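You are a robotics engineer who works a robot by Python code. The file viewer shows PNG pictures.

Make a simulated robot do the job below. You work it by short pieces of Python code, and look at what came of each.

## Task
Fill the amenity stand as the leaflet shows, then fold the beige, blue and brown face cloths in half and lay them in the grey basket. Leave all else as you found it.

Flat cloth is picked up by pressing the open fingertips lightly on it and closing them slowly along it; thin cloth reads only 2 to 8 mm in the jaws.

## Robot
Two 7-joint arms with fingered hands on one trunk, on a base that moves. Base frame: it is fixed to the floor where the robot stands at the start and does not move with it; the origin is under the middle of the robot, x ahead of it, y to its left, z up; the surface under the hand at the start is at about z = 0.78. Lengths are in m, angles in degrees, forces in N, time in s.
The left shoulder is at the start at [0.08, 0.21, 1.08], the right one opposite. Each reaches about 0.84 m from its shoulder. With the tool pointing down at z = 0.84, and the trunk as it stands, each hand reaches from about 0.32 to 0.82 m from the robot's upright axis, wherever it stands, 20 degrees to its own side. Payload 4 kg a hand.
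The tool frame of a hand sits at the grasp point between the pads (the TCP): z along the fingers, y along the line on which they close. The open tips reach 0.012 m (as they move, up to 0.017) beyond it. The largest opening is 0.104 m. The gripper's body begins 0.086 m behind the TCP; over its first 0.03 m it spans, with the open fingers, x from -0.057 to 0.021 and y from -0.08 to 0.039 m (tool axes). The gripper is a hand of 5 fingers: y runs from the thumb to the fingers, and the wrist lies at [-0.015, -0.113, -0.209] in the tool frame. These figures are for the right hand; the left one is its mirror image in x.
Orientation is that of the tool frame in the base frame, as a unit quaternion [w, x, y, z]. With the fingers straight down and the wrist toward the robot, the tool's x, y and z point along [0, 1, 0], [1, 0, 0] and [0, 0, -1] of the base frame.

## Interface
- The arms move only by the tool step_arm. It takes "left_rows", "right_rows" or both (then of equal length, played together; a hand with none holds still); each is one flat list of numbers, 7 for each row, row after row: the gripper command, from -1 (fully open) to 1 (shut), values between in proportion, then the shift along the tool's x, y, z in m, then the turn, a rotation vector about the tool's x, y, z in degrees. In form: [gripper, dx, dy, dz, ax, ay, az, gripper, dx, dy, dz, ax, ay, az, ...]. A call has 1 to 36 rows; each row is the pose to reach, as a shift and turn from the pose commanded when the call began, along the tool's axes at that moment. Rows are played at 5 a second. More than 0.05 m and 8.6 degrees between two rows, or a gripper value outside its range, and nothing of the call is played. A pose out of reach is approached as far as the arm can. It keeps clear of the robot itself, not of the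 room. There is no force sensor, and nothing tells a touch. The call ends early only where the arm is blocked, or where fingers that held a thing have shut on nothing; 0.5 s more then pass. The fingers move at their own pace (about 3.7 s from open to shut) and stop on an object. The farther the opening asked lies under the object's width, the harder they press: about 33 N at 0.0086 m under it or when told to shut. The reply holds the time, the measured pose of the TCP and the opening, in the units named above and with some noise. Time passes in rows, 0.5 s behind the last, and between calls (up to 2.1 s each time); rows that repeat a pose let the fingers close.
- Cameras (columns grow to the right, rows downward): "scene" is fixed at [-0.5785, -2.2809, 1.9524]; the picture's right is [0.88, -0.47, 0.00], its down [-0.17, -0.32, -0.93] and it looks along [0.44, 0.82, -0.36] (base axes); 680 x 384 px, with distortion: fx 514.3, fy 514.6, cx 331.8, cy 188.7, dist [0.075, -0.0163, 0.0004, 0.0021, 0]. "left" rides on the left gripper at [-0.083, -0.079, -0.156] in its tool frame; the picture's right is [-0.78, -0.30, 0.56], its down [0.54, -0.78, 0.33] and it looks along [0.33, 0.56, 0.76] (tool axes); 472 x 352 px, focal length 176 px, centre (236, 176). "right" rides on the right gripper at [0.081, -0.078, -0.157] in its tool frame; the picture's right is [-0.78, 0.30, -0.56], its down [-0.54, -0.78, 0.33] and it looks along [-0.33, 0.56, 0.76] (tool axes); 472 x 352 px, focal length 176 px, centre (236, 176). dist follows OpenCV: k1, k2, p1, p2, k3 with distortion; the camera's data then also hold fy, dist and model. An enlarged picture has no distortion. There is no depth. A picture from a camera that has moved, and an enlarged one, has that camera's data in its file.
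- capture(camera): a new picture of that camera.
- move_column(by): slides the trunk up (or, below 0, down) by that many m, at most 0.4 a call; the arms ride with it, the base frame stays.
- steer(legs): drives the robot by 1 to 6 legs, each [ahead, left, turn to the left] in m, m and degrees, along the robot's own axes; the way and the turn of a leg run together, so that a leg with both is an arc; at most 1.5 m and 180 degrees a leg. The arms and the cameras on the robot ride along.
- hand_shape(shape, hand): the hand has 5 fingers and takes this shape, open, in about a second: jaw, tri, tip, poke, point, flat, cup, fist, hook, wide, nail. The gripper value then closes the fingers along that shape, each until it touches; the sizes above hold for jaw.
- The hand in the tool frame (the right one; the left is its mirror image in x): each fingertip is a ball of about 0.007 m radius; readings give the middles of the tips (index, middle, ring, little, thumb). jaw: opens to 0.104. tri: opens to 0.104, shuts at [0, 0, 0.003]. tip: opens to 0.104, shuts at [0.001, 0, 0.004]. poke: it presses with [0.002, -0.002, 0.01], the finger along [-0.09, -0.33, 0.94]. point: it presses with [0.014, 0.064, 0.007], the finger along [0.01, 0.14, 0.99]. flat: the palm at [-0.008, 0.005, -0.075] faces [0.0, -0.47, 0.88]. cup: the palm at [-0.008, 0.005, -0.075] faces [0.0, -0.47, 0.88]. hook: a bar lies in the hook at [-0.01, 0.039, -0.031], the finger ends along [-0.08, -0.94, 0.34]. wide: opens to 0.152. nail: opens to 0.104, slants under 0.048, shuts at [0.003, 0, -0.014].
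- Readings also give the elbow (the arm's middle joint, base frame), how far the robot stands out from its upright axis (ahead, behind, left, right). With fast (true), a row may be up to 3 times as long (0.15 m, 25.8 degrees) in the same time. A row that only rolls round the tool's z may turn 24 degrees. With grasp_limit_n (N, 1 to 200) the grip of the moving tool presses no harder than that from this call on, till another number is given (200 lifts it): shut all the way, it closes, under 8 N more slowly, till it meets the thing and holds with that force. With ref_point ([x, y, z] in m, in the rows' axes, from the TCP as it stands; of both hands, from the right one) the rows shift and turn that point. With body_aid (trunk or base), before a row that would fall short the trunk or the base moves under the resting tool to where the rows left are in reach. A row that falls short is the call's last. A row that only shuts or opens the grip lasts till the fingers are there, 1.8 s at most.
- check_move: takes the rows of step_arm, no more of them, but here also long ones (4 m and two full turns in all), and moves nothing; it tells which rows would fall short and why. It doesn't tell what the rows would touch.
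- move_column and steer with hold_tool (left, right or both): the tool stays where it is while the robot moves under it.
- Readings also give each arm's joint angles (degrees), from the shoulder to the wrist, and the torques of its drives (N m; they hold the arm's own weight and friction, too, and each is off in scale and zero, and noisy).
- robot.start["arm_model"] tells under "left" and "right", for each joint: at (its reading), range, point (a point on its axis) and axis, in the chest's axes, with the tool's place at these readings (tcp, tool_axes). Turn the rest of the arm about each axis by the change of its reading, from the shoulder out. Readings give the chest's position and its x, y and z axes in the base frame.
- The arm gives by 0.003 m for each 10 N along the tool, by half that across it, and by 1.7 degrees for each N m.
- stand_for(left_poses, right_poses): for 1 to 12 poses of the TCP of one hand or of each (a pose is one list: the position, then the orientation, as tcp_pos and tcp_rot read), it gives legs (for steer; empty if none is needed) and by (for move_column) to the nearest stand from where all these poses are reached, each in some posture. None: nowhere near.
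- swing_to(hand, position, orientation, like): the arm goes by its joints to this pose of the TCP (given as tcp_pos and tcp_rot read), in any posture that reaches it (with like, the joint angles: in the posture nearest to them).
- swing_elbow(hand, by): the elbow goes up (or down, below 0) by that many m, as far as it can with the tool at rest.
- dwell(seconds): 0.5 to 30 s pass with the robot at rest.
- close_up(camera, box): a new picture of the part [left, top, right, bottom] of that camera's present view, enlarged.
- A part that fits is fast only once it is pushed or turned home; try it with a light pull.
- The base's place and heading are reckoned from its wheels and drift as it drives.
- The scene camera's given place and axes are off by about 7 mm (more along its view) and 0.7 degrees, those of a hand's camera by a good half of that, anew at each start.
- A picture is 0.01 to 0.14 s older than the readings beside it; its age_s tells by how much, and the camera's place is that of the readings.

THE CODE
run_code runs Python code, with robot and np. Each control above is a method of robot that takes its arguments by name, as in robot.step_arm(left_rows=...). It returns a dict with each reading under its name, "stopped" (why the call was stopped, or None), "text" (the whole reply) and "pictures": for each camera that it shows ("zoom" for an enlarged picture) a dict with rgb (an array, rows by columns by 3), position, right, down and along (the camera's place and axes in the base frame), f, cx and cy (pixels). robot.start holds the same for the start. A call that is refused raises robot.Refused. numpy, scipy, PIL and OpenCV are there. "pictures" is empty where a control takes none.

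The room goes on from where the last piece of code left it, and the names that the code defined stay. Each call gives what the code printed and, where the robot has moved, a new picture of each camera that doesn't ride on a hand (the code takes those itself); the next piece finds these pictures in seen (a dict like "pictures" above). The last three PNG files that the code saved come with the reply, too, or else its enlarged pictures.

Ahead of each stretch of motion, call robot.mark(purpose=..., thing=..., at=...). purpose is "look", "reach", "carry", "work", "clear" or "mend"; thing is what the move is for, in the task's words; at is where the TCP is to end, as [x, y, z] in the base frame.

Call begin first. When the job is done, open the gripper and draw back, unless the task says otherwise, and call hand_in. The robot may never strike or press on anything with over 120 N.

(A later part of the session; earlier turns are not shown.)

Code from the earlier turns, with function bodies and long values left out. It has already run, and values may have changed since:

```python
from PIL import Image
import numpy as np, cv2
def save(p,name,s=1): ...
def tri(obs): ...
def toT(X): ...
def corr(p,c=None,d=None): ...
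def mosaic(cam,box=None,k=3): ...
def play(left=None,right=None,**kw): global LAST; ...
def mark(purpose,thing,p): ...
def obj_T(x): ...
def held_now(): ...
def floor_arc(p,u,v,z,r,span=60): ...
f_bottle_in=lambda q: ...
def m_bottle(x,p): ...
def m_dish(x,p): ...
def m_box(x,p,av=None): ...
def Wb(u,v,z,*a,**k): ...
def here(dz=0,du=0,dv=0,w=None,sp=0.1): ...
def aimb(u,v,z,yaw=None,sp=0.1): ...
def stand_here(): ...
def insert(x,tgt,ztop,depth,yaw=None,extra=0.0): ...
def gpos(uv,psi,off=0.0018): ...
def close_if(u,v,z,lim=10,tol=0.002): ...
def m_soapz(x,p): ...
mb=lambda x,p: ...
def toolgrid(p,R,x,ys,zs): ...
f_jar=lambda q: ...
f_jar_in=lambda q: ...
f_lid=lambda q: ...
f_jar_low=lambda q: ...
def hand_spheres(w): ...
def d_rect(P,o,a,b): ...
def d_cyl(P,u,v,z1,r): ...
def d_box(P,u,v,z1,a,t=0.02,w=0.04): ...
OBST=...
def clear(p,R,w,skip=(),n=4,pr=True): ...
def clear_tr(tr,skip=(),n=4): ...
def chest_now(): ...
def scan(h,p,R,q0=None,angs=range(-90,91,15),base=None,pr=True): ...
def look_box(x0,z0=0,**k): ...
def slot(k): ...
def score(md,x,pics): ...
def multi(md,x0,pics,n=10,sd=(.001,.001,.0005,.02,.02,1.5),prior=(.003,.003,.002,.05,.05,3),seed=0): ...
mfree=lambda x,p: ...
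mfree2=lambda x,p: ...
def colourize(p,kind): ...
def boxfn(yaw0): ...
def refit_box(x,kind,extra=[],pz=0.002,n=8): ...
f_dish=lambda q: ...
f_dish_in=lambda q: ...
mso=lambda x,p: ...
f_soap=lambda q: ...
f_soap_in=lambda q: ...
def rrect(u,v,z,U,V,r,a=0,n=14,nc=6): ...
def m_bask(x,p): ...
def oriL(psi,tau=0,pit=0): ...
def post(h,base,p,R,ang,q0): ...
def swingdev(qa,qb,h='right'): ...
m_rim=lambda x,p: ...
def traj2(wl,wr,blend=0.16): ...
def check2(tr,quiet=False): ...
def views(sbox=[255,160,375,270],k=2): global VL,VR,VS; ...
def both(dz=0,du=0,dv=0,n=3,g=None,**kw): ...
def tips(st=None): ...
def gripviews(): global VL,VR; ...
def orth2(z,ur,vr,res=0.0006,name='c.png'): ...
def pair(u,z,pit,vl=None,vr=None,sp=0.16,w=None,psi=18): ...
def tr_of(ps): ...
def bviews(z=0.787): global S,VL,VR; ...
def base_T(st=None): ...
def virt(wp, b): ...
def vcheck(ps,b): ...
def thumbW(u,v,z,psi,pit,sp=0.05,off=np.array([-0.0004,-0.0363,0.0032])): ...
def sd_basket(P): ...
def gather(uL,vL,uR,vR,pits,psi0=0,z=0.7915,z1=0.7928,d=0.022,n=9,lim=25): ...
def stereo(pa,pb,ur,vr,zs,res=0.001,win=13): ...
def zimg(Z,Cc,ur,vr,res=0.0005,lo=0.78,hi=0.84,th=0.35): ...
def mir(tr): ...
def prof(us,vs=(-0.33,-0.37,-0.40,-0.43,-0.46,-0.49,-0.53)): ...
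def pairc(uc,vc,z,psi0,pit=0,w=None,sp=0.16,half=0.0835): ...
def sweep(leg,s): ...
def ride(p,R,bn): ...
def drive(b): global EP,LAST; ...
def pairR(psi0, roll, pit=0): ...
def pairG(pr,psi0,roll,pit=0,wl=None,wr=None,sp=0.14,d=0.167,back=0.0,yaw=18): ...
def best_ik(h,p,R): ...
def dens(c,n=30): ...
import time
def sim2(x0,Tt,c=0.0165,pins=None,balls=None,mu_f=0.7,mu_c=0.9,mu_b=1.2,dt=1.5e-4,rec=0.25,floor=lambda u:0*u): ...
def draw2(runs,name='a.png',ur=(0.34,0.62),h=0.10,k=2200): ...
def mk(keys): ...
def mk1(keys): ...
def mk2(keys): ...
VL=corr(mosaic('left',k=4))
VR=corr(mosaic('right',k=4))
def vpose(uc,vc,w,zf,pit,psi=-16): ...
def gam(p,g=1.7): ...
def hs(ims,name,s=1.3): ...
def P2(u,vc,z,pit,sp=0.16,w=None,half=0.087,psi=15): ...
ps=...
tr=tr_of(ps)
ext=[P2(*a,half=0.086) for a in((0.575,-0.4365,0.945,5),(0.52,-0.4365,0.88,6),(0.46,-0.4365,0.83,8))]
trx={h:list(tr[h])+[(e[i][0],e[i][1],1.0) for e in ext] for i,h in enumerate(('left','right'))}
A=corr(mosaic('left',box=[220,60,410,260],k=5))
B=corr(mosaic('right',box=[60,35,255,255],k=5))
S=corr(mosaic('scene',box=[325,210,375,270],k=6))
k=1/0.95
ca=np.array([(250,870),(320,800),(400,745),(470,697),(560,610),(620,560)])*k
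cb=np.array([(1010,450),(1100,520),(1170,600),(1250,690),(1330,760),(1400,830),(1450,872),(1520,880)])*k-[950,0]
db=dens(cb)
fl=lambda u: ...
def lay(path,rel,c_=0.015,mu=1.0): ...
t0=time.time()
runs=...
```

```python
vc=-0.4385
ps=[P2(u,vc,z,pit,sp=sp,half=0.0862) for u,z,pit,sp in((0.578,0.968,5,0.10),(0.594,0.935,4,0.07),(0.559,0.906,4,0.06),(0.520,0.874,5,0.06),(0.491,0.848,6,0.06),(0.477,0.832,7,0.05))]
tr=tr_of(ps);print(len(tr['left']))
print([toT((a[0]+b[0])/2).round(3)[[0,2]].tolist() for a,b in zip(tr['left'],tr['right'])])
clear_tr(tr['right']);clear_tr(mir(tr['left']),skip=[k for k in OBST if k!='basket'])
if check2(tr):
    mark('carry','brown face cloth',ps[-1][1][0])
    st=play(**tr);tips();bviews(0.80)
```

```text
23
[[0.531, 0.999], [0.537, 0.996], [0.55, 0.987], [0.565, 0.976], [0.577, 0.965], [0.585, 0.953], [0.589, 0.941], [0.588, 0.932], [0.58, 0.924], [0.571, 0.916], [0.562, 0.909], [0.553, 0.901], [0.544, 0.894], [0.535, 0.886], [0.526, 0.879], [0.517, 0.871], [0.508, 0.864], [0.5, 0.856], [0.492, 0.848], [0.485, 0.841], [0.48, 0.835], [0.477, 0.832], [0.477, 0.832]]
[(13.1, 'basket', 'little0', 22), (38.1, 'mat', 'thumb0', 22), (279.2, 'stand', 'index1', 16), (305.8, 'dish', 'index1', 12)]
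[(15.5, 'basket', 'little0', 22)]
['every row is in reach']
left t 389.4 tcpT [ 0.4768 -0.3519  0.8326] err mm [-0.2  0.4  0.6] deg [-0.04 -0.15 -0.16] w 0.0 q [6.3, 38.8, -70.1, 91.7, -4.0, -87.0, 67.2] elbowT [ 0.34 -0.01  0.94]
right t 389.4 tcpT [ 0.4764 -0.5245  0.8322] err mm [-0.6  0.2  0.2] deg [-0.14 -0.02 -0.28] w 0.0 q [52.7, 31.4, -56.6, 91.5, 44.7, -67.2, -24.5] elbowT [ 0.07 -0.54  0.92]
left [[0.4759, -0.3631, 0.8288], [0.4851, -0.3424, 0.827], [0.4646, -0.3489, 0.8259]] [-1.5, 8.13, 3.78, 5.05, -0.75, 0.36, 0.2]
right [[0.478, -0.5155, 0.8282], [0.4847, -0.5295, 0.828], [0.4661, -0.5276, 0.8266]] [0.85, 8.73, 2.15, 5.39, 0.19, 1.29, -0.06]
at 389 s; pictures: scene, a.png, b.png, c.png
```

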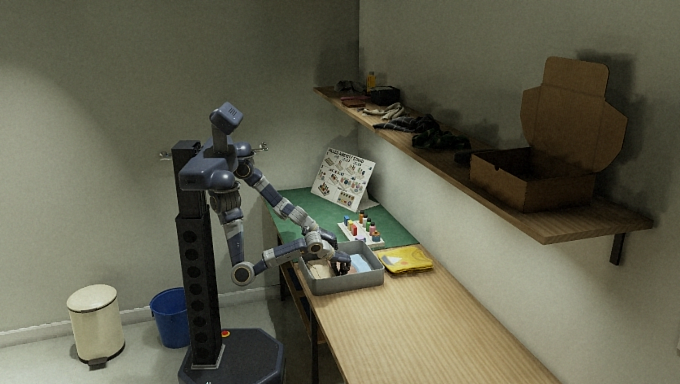

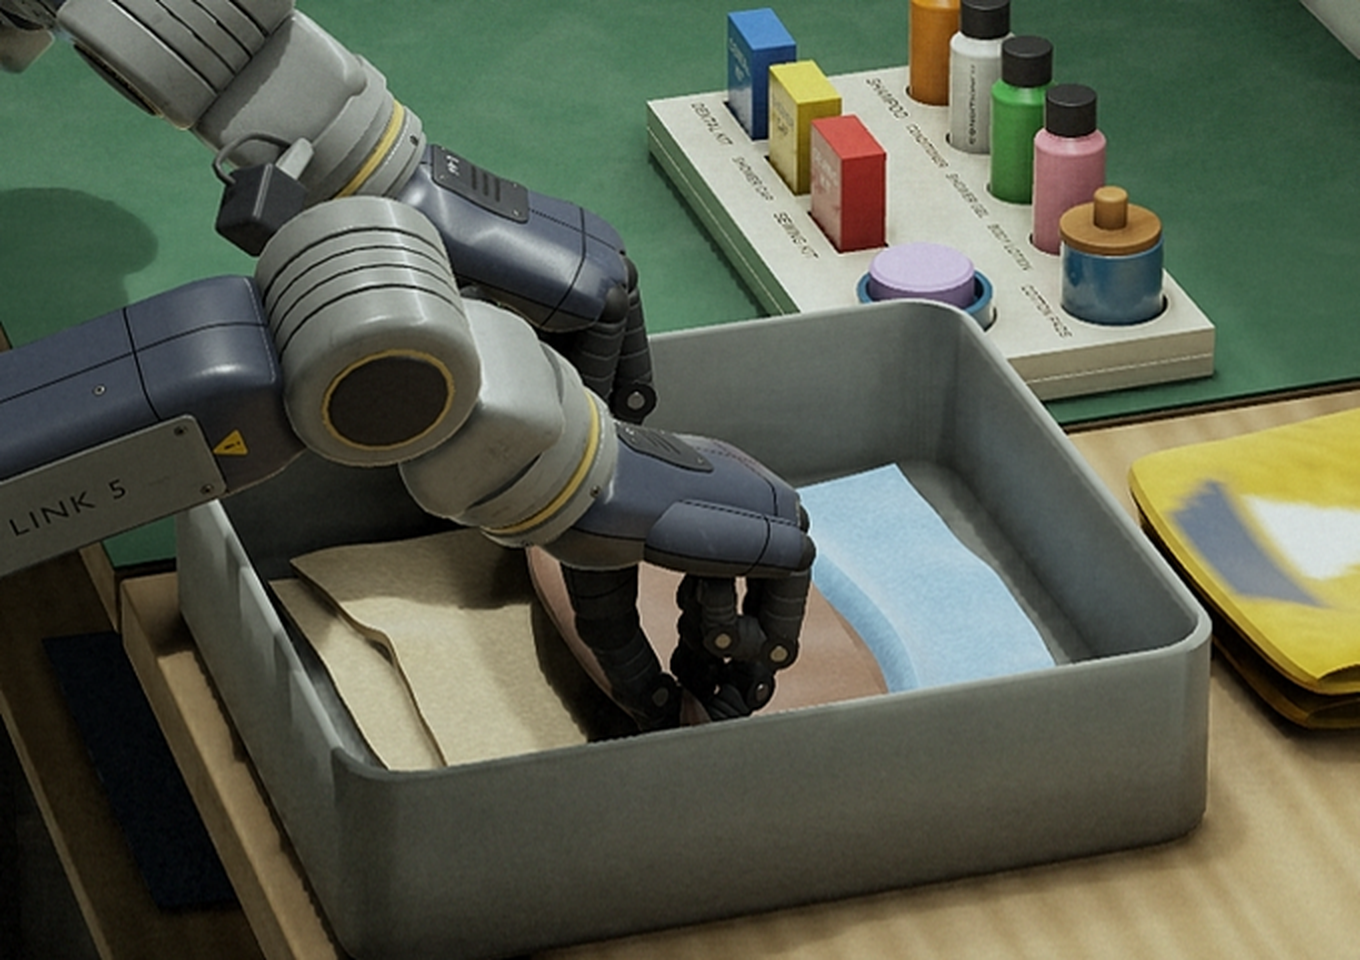

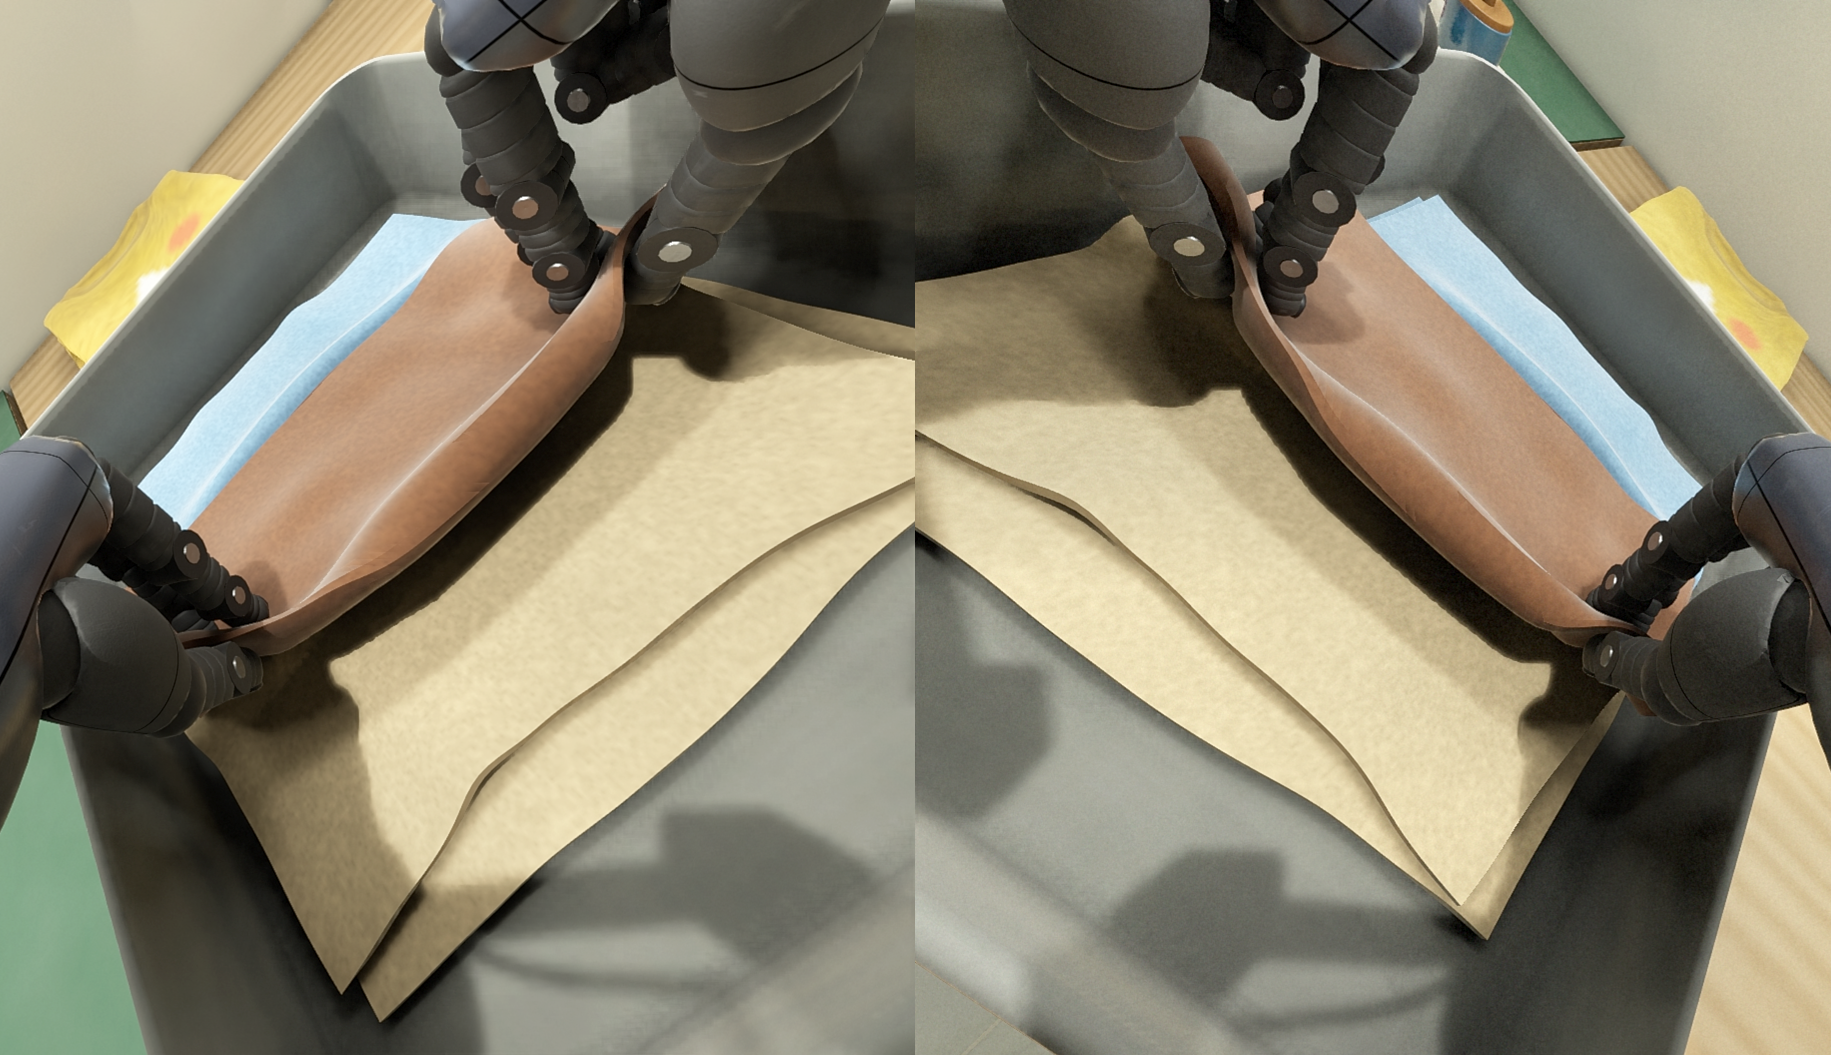

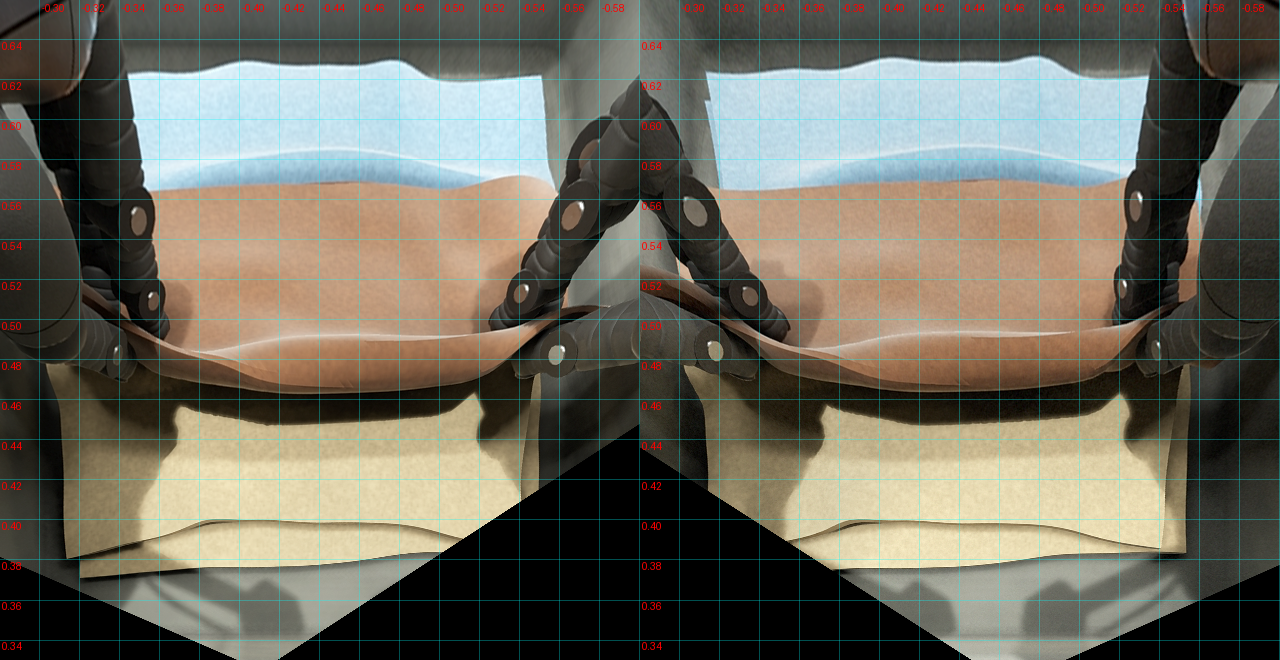

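```python
A=corr(mosaic('left',box=[270,55,365,135],k=8));B=corr(mosaic('right',box=[95,50,190,130],k=8))
hs([gam(A,1.1),gam(B,1.1)],'a.png',1.2)
A2=corr(mosaic('left',box=[195,110,290,200],k=8));B2=corr(mosaic('right',box=[190,130,285,230],k=8))
hs([gam(A2,1.1),gam(B2,1.1)],'b.png',1.2)
VL=corr(mosaic('left',k=4));VR=corr(mosaic('right',k=4))
ur=(0.44,0.65);vr=(-0.58,-0.30)
Z,Cc=stereo(VL,VR,ur,vr,np.arange(0.779,0.845,0.0005))
prof(np.arange(0.47,0.64,0.008),vs=(-0.345,-0.36,-0.38,-0.41,-0.44,-0.47,-0.50,-0.515,-0.53))
```

```text
0.470 0.791 0.837 0.779 0.828 0.831 0.835 0.818 0.833 0.788
0.478 0.841 0.844 0.782 0.826 0.825 0.828 0.830 0.832   -  
0.486 0.836   -   0.813 0.817 0.817 0.818 0.838   -     -  
0.494   -     -   0.812 0.812 0.812 0.812 0.843   -   0.841
0.502   -   0.789 0.811 0.811 0.811 0.810 0.809   -     -  
0.510   -     -   0.810 0.810 0.809 0.809 0.808 0.800   -  
0.518 0.815 0.801 0.810 0.810 0.808 0.807 0.808 0.812   -  
0.526 0.839   -   0.809 0.809 0.807 0.806 0.806   -     -  
0.534 0.838 0.784 0.824 0.828 0.806 0.805 0.805   -     -  
0.542 0.844 0.779 0.820 0.822 0.805 0.807 0.817 0.844   -  
0.550   -   0.816 0.817 0.815 0.817 0.806 0.814 0.842   -  
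0.558   -   0.811 0.839 0.818 0.824 0.806 0.837 0.839 0.792
0.566   -     -   0.835 0.815 0.836   -   0.833 0.837   -  
0.574   -   0.841 0.834 0.809 0.832 0.799 0.829 0.836   -  
0.582 0.835 0.825 0.832 0.825 0.828 0.839 0.837 0.823   -  
0.590   -   0.821 0.819 0.821 0.828 0.820 0.831 0.818   -  
0.598   -   0.818 0.814 0.827 0.823 0.815 0.826 0.814 0.831
0.606 0.798 0.816 0.815 0.822 0.820 0.810 0.821 0.812 0.829
0.614   -   0.817 0.811 0.817 0.815 0.809 0.816 0.809 0.815
0.622   -   0.812 0.806 0.812 0.811 0.810 0.811 0.813   -  
0.630   -   0.806 0.801 0.807 0.806 0.806 0.805 0.800   -  
0.638 0.817 0.801 0.798 0.801 0.802 0.801 0.784   -     -
at 389 s; pictures: a.png, b.png
```

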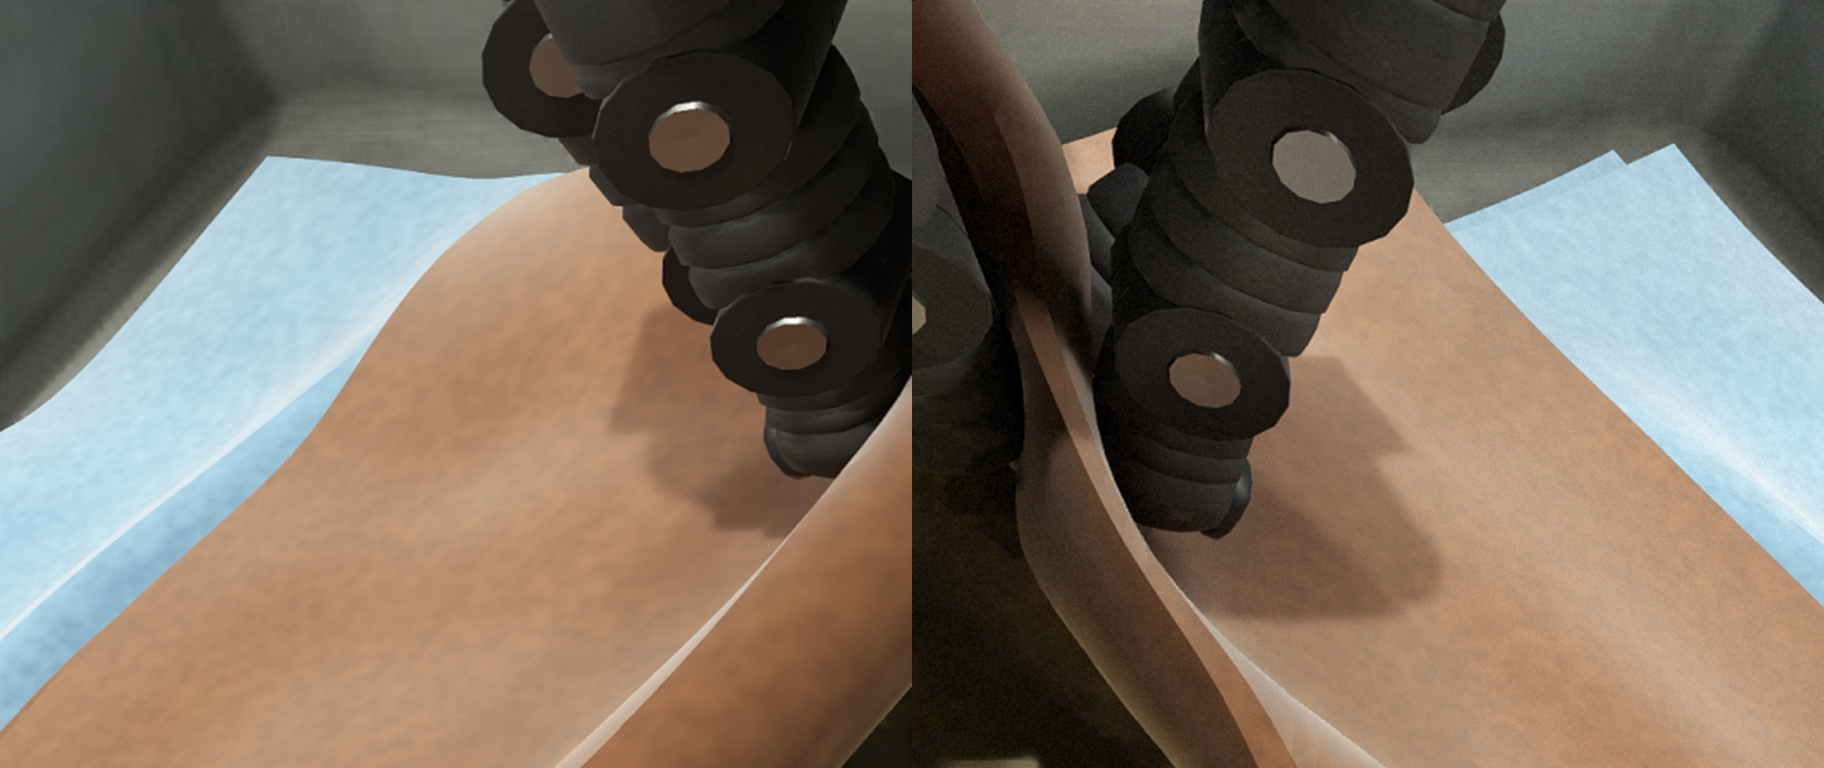

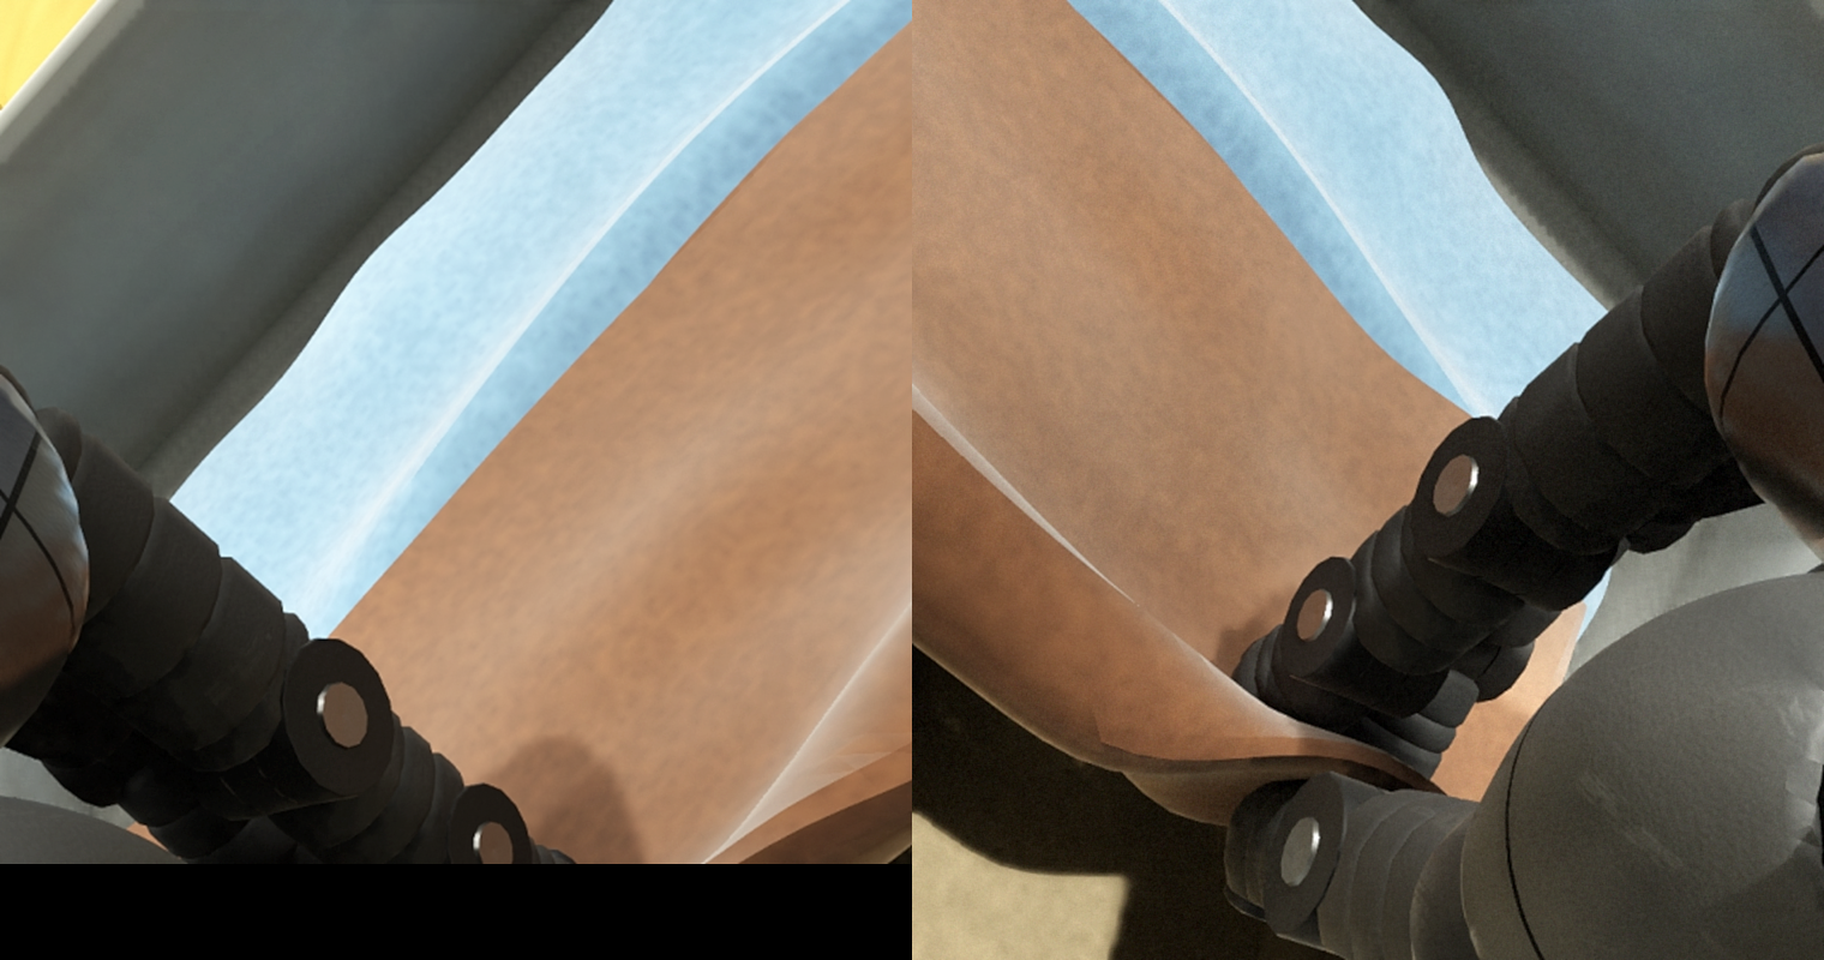

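```python
ps=[P2(0.466,vc,0.828,7,sp=0.03,half=0.0862,w=0.012),P2(0.450,vc,0.828,7,sp=0.025,half=0.0862,w=0.032),P2(0.438,vc,0.842,7,sp=0.04,half=0.0862,w=0.036),P2(0.44,vc,0.90,7,sp=0.12,half=0.0862,w=0.045),P2(0.46,vc,0.985,8,sp=0.14,half=0.10,w=0.06)]
tr=tr_of(ps);print(len(tr['left']))
print([toT((a[0]+b[0])/2).round(3)[[0,2]].tolist()+[round(0.052*(1-a[2]),3)] for a,b in zip(tr['left'],tr['right'])])
clear_tr(tr['right']);clear_tr(mir(tr['left']),skip=[k for k in OBST if k!='basket'])
print(check2(tr))
```

```text
17
[[0.477, 0.832, 0.006], [0.475, 0.831, 0.012], [0.47, 0.83, 0.018], [0.465, 0.828, 0.024], [0.46, 0.828, 0.03], [0.455, 0.828, 0.033], [0.45, 0.83, 0.035], [0.445, 0.834, 0.037], [0.441, 0.841, 0.041], [0.439, 0.856, 0.044], [0.439, 0.878, 0.049], [0.442, 0.902, 0.054], [0.447, 0.928, 0.058], [0.453, 0.953, 0.06], [0.457, 0.974, 0.06], [0.46, 0.984, 0.06], [0.46, 0.985, 0.06]]
[(9.9, 'basket', 'little0', 4), (32.2, 'mat', 'thumb0', 5), (281.5, 'stand', 'index1', 0), (314.9, 'dish', 'index1', 0)]
[(12.6, 'basket', 'little0', 4)]
['every row is in reach']
True
at 389 s; pictures: scene
```

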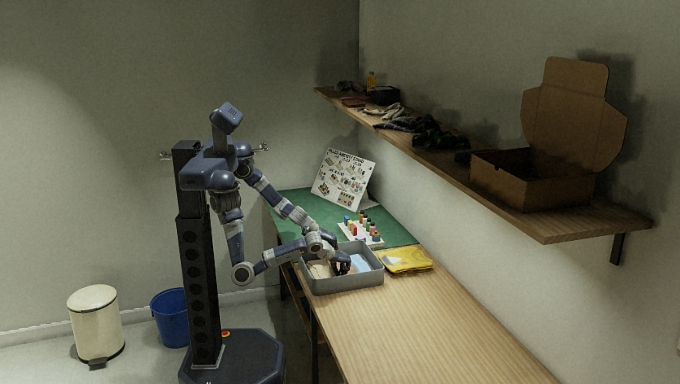

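```python
mark('clear','brown face cloth',ps[-1][1][0])
st=play(**tr);tips();bviews(0.80)
```

```text
left t 393.8 tcpT [ 0.459  -0.3377  0.9859] err mm [-1.   0.8  0.9] deg [ 0.03 -0.18 -0.07] w 0.0578 q [-1.3, 53.7, -56.1, 104.9, 6.3, -111.4, 60.5] elbowT [ 0.38 -0.05  0.99]
right t 393.8 tcpT [ 0.4591 -0.5388  0.985 ] err mm [-0.9 -0.3  0. ] deg [ 0.21  0.13 -0.27] w 0.0592 q [49.8, 49.5, -46.1, 101.2, 56.0, -86.1, -11.2] elbowT [ 0.1  -0.6   0.98]
left [[0.4927, -0.356, 0.9869], [0.4971, -0.3382, 0.987], [0.4237, -0.3294, 0.9778]] [-1.75, 9.44, 3.81, 3.38, -0.7, 0.49, 0.22]
right [[0.4927, -0.5203, 0.9851], [0.4971, -0.5362, 0.9862], [0.423, -0.5488, 0.977]] [0.69, 9.97, 2.71, 3.35, 0.02, 1.47, -0.09]
at 394 s; pictures: scene, a.png, b.png, c.png
```

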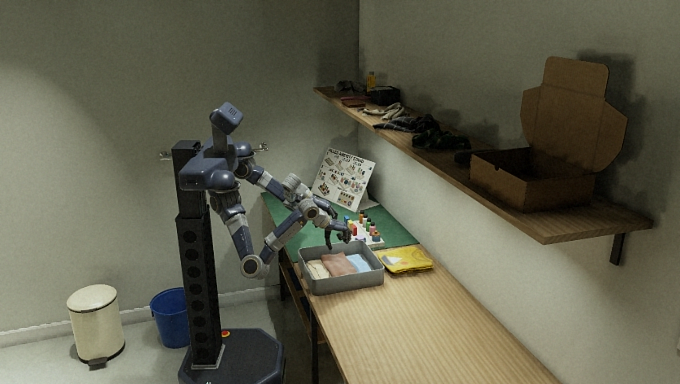

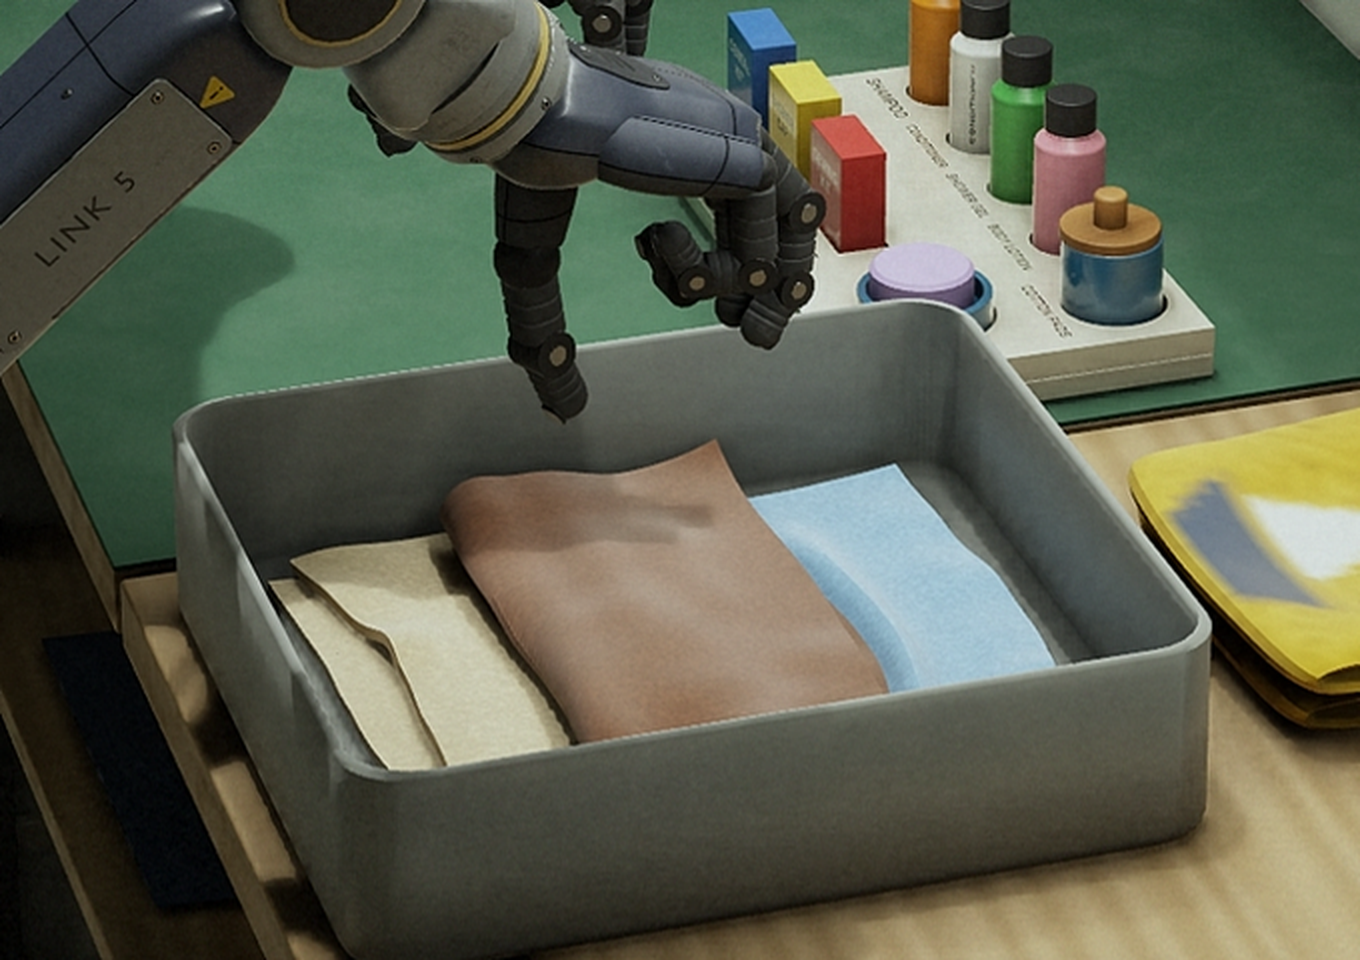

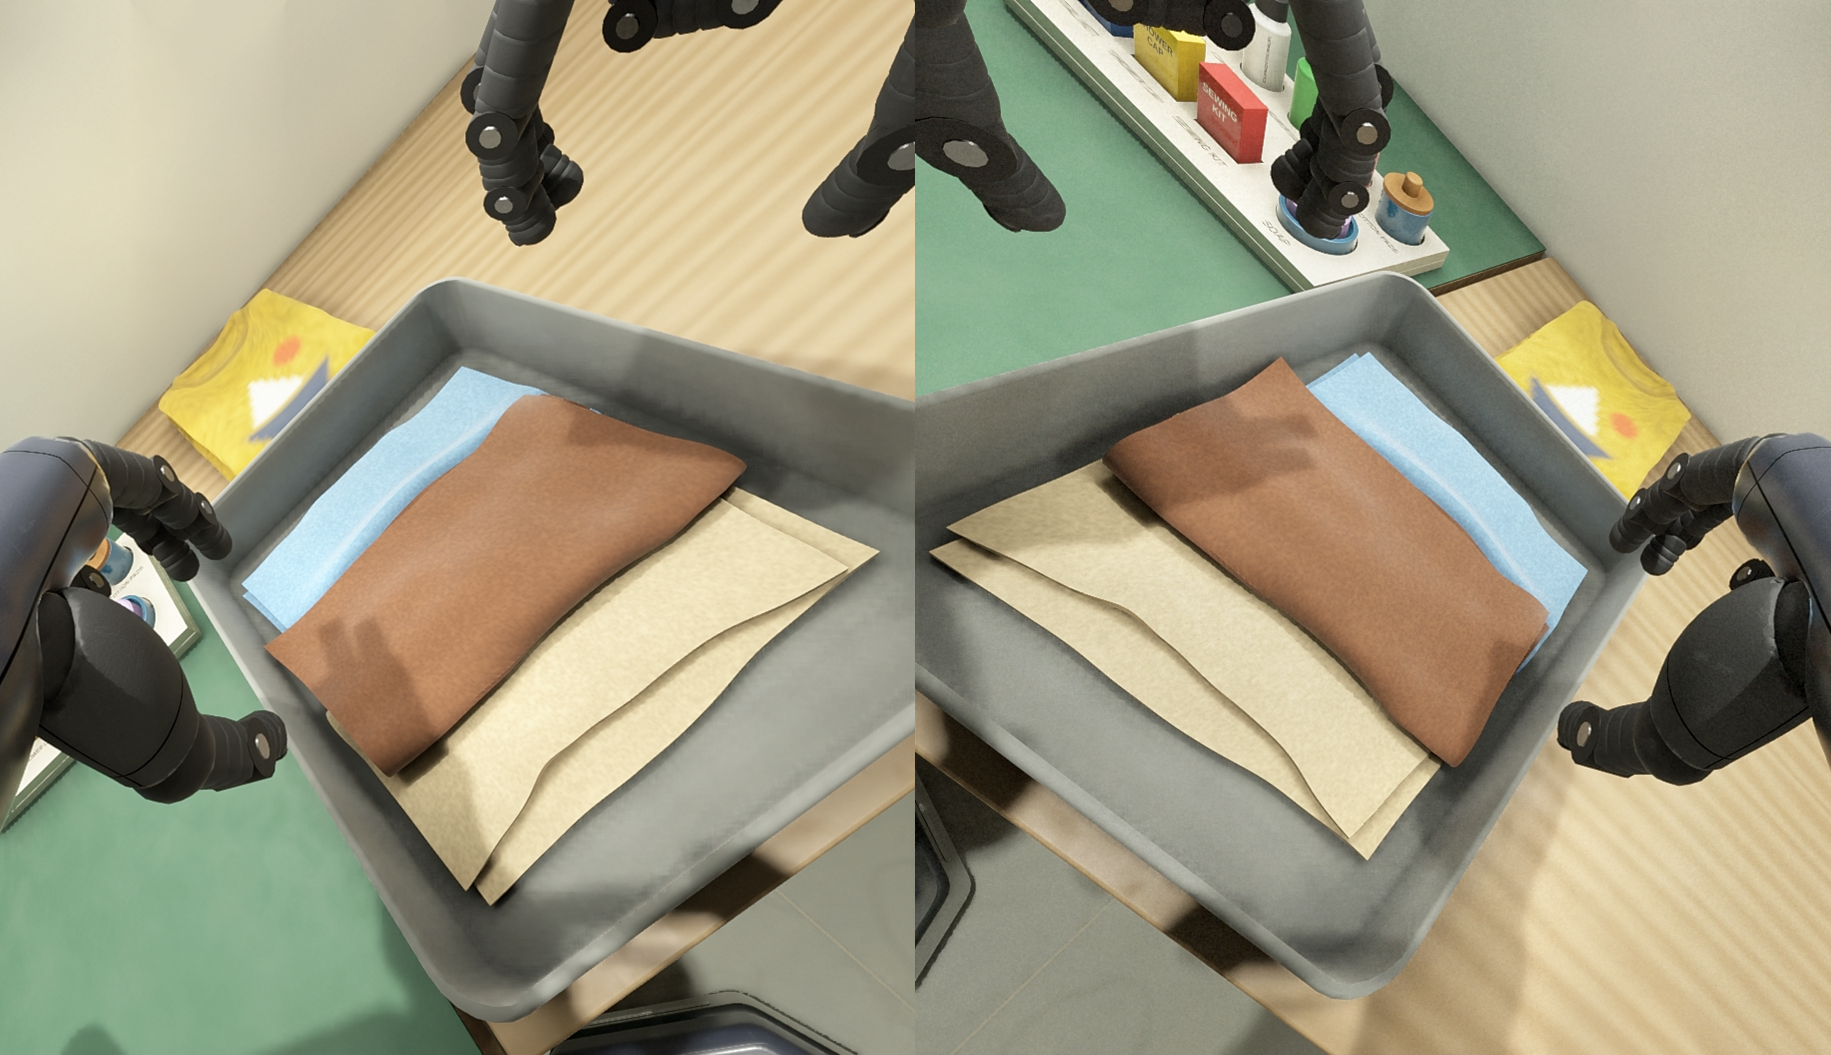

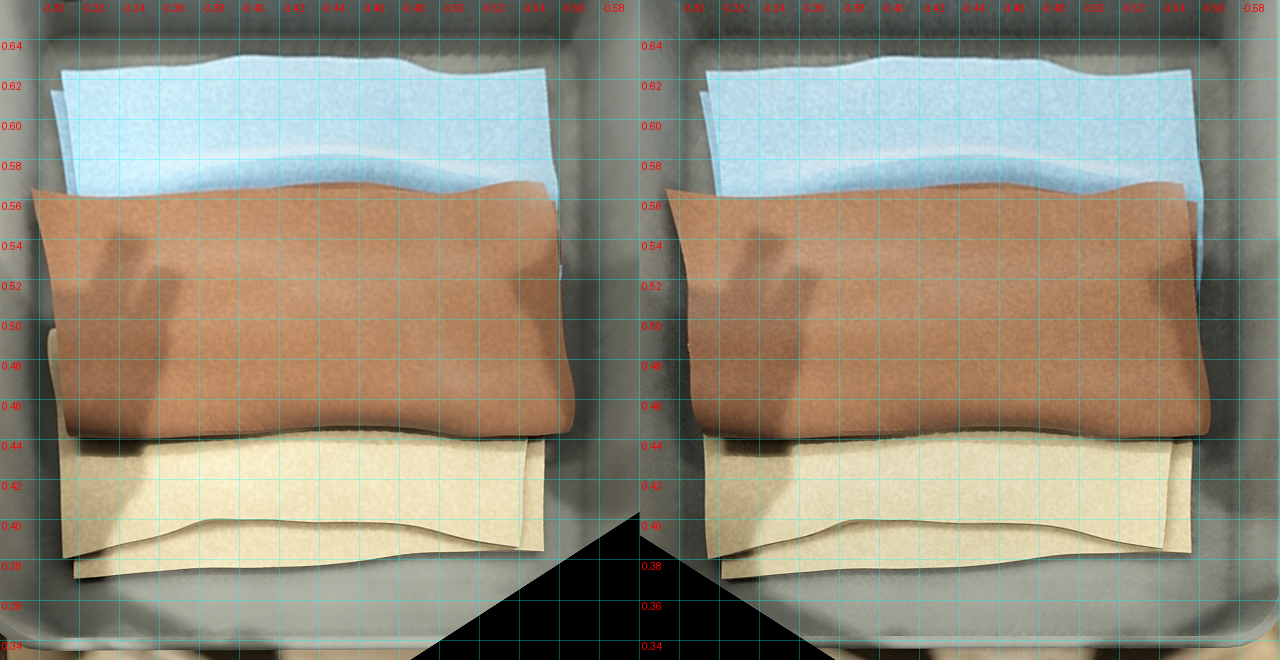

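```python
A=corr(mosaic('left',box=[235,180,315,265],k=8));B=corr(mosaic('right',box=[55,105,160,175],k=8))
hs([gam(A,1.2),gam(B,1.2)],'a.png',1.2);print(A['rgb'].shape,B['rgb'].shape)
A2=corr(mosaic('left',box=[310,110,425,175],k=8));B2=corr(mosaic('right',box=[160,175,235,265],k=8))
hs([gam(A2,1.2),gam(B2,1.2)],'b.png',1.2)
f=1831/1832
for nm,a,b in(('topL',(265,646),(1282,358)),('foldL',(392,775),(1103,459)),('foldR',(746,467),(1455,766)),('blueL',(242,584),(1368,352)),('blueR',(462,366),(1587,571)),('beigeTL',(468,890),(947,527)),('beigeBL',(493,906),(930,552)),('beigeTR',(847,570),(1351,838)),('beigeBR',(879,551),(1367,859))):
    X,e=tri([(VL,a[0]+500,a[1]),(VR,b[0]-916,b[1])]);print(nm,toT(X).round(4),np.round(e,4))
S=corr(mosaic('scene',box=[318,243,368,275],k=6));print(S['rgb'].shape);save(S,'c.png',2)
```

```text
(680, 640, 3) (560, 840, 3)
topL [ 0.5574 -0.3002  0.8113] [0.0003 0.0003]
foldL [ 0.4379 -0.3198  0.8152] [0.0002 0.0002]
foldR [ 0.4427 -0.5618  0.804 ] [0.0003 0.0003]
blueL [ 0.6278 -0.3097  0.7951] [0.0005 0.0005]
blueR [ 0.6307 -0.5557  0.7928] [0.001 0.001]
beigeTL [ 0.3811 -0.3118  0.7961] [0.0001 0.0001]
beigeBL [ 0.3712 -0.3158  0.7895] [0.0003 0.0003]
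beigeTR [ 0.3876 -0.5431  0.7895] [0. 0.]
beigeBR [ 0.3854 -0.5567  0.7901] [0.0004 0.0004]
(385, 680, 3)
at 394 s; pictures: a.png, b.png, c.png
```

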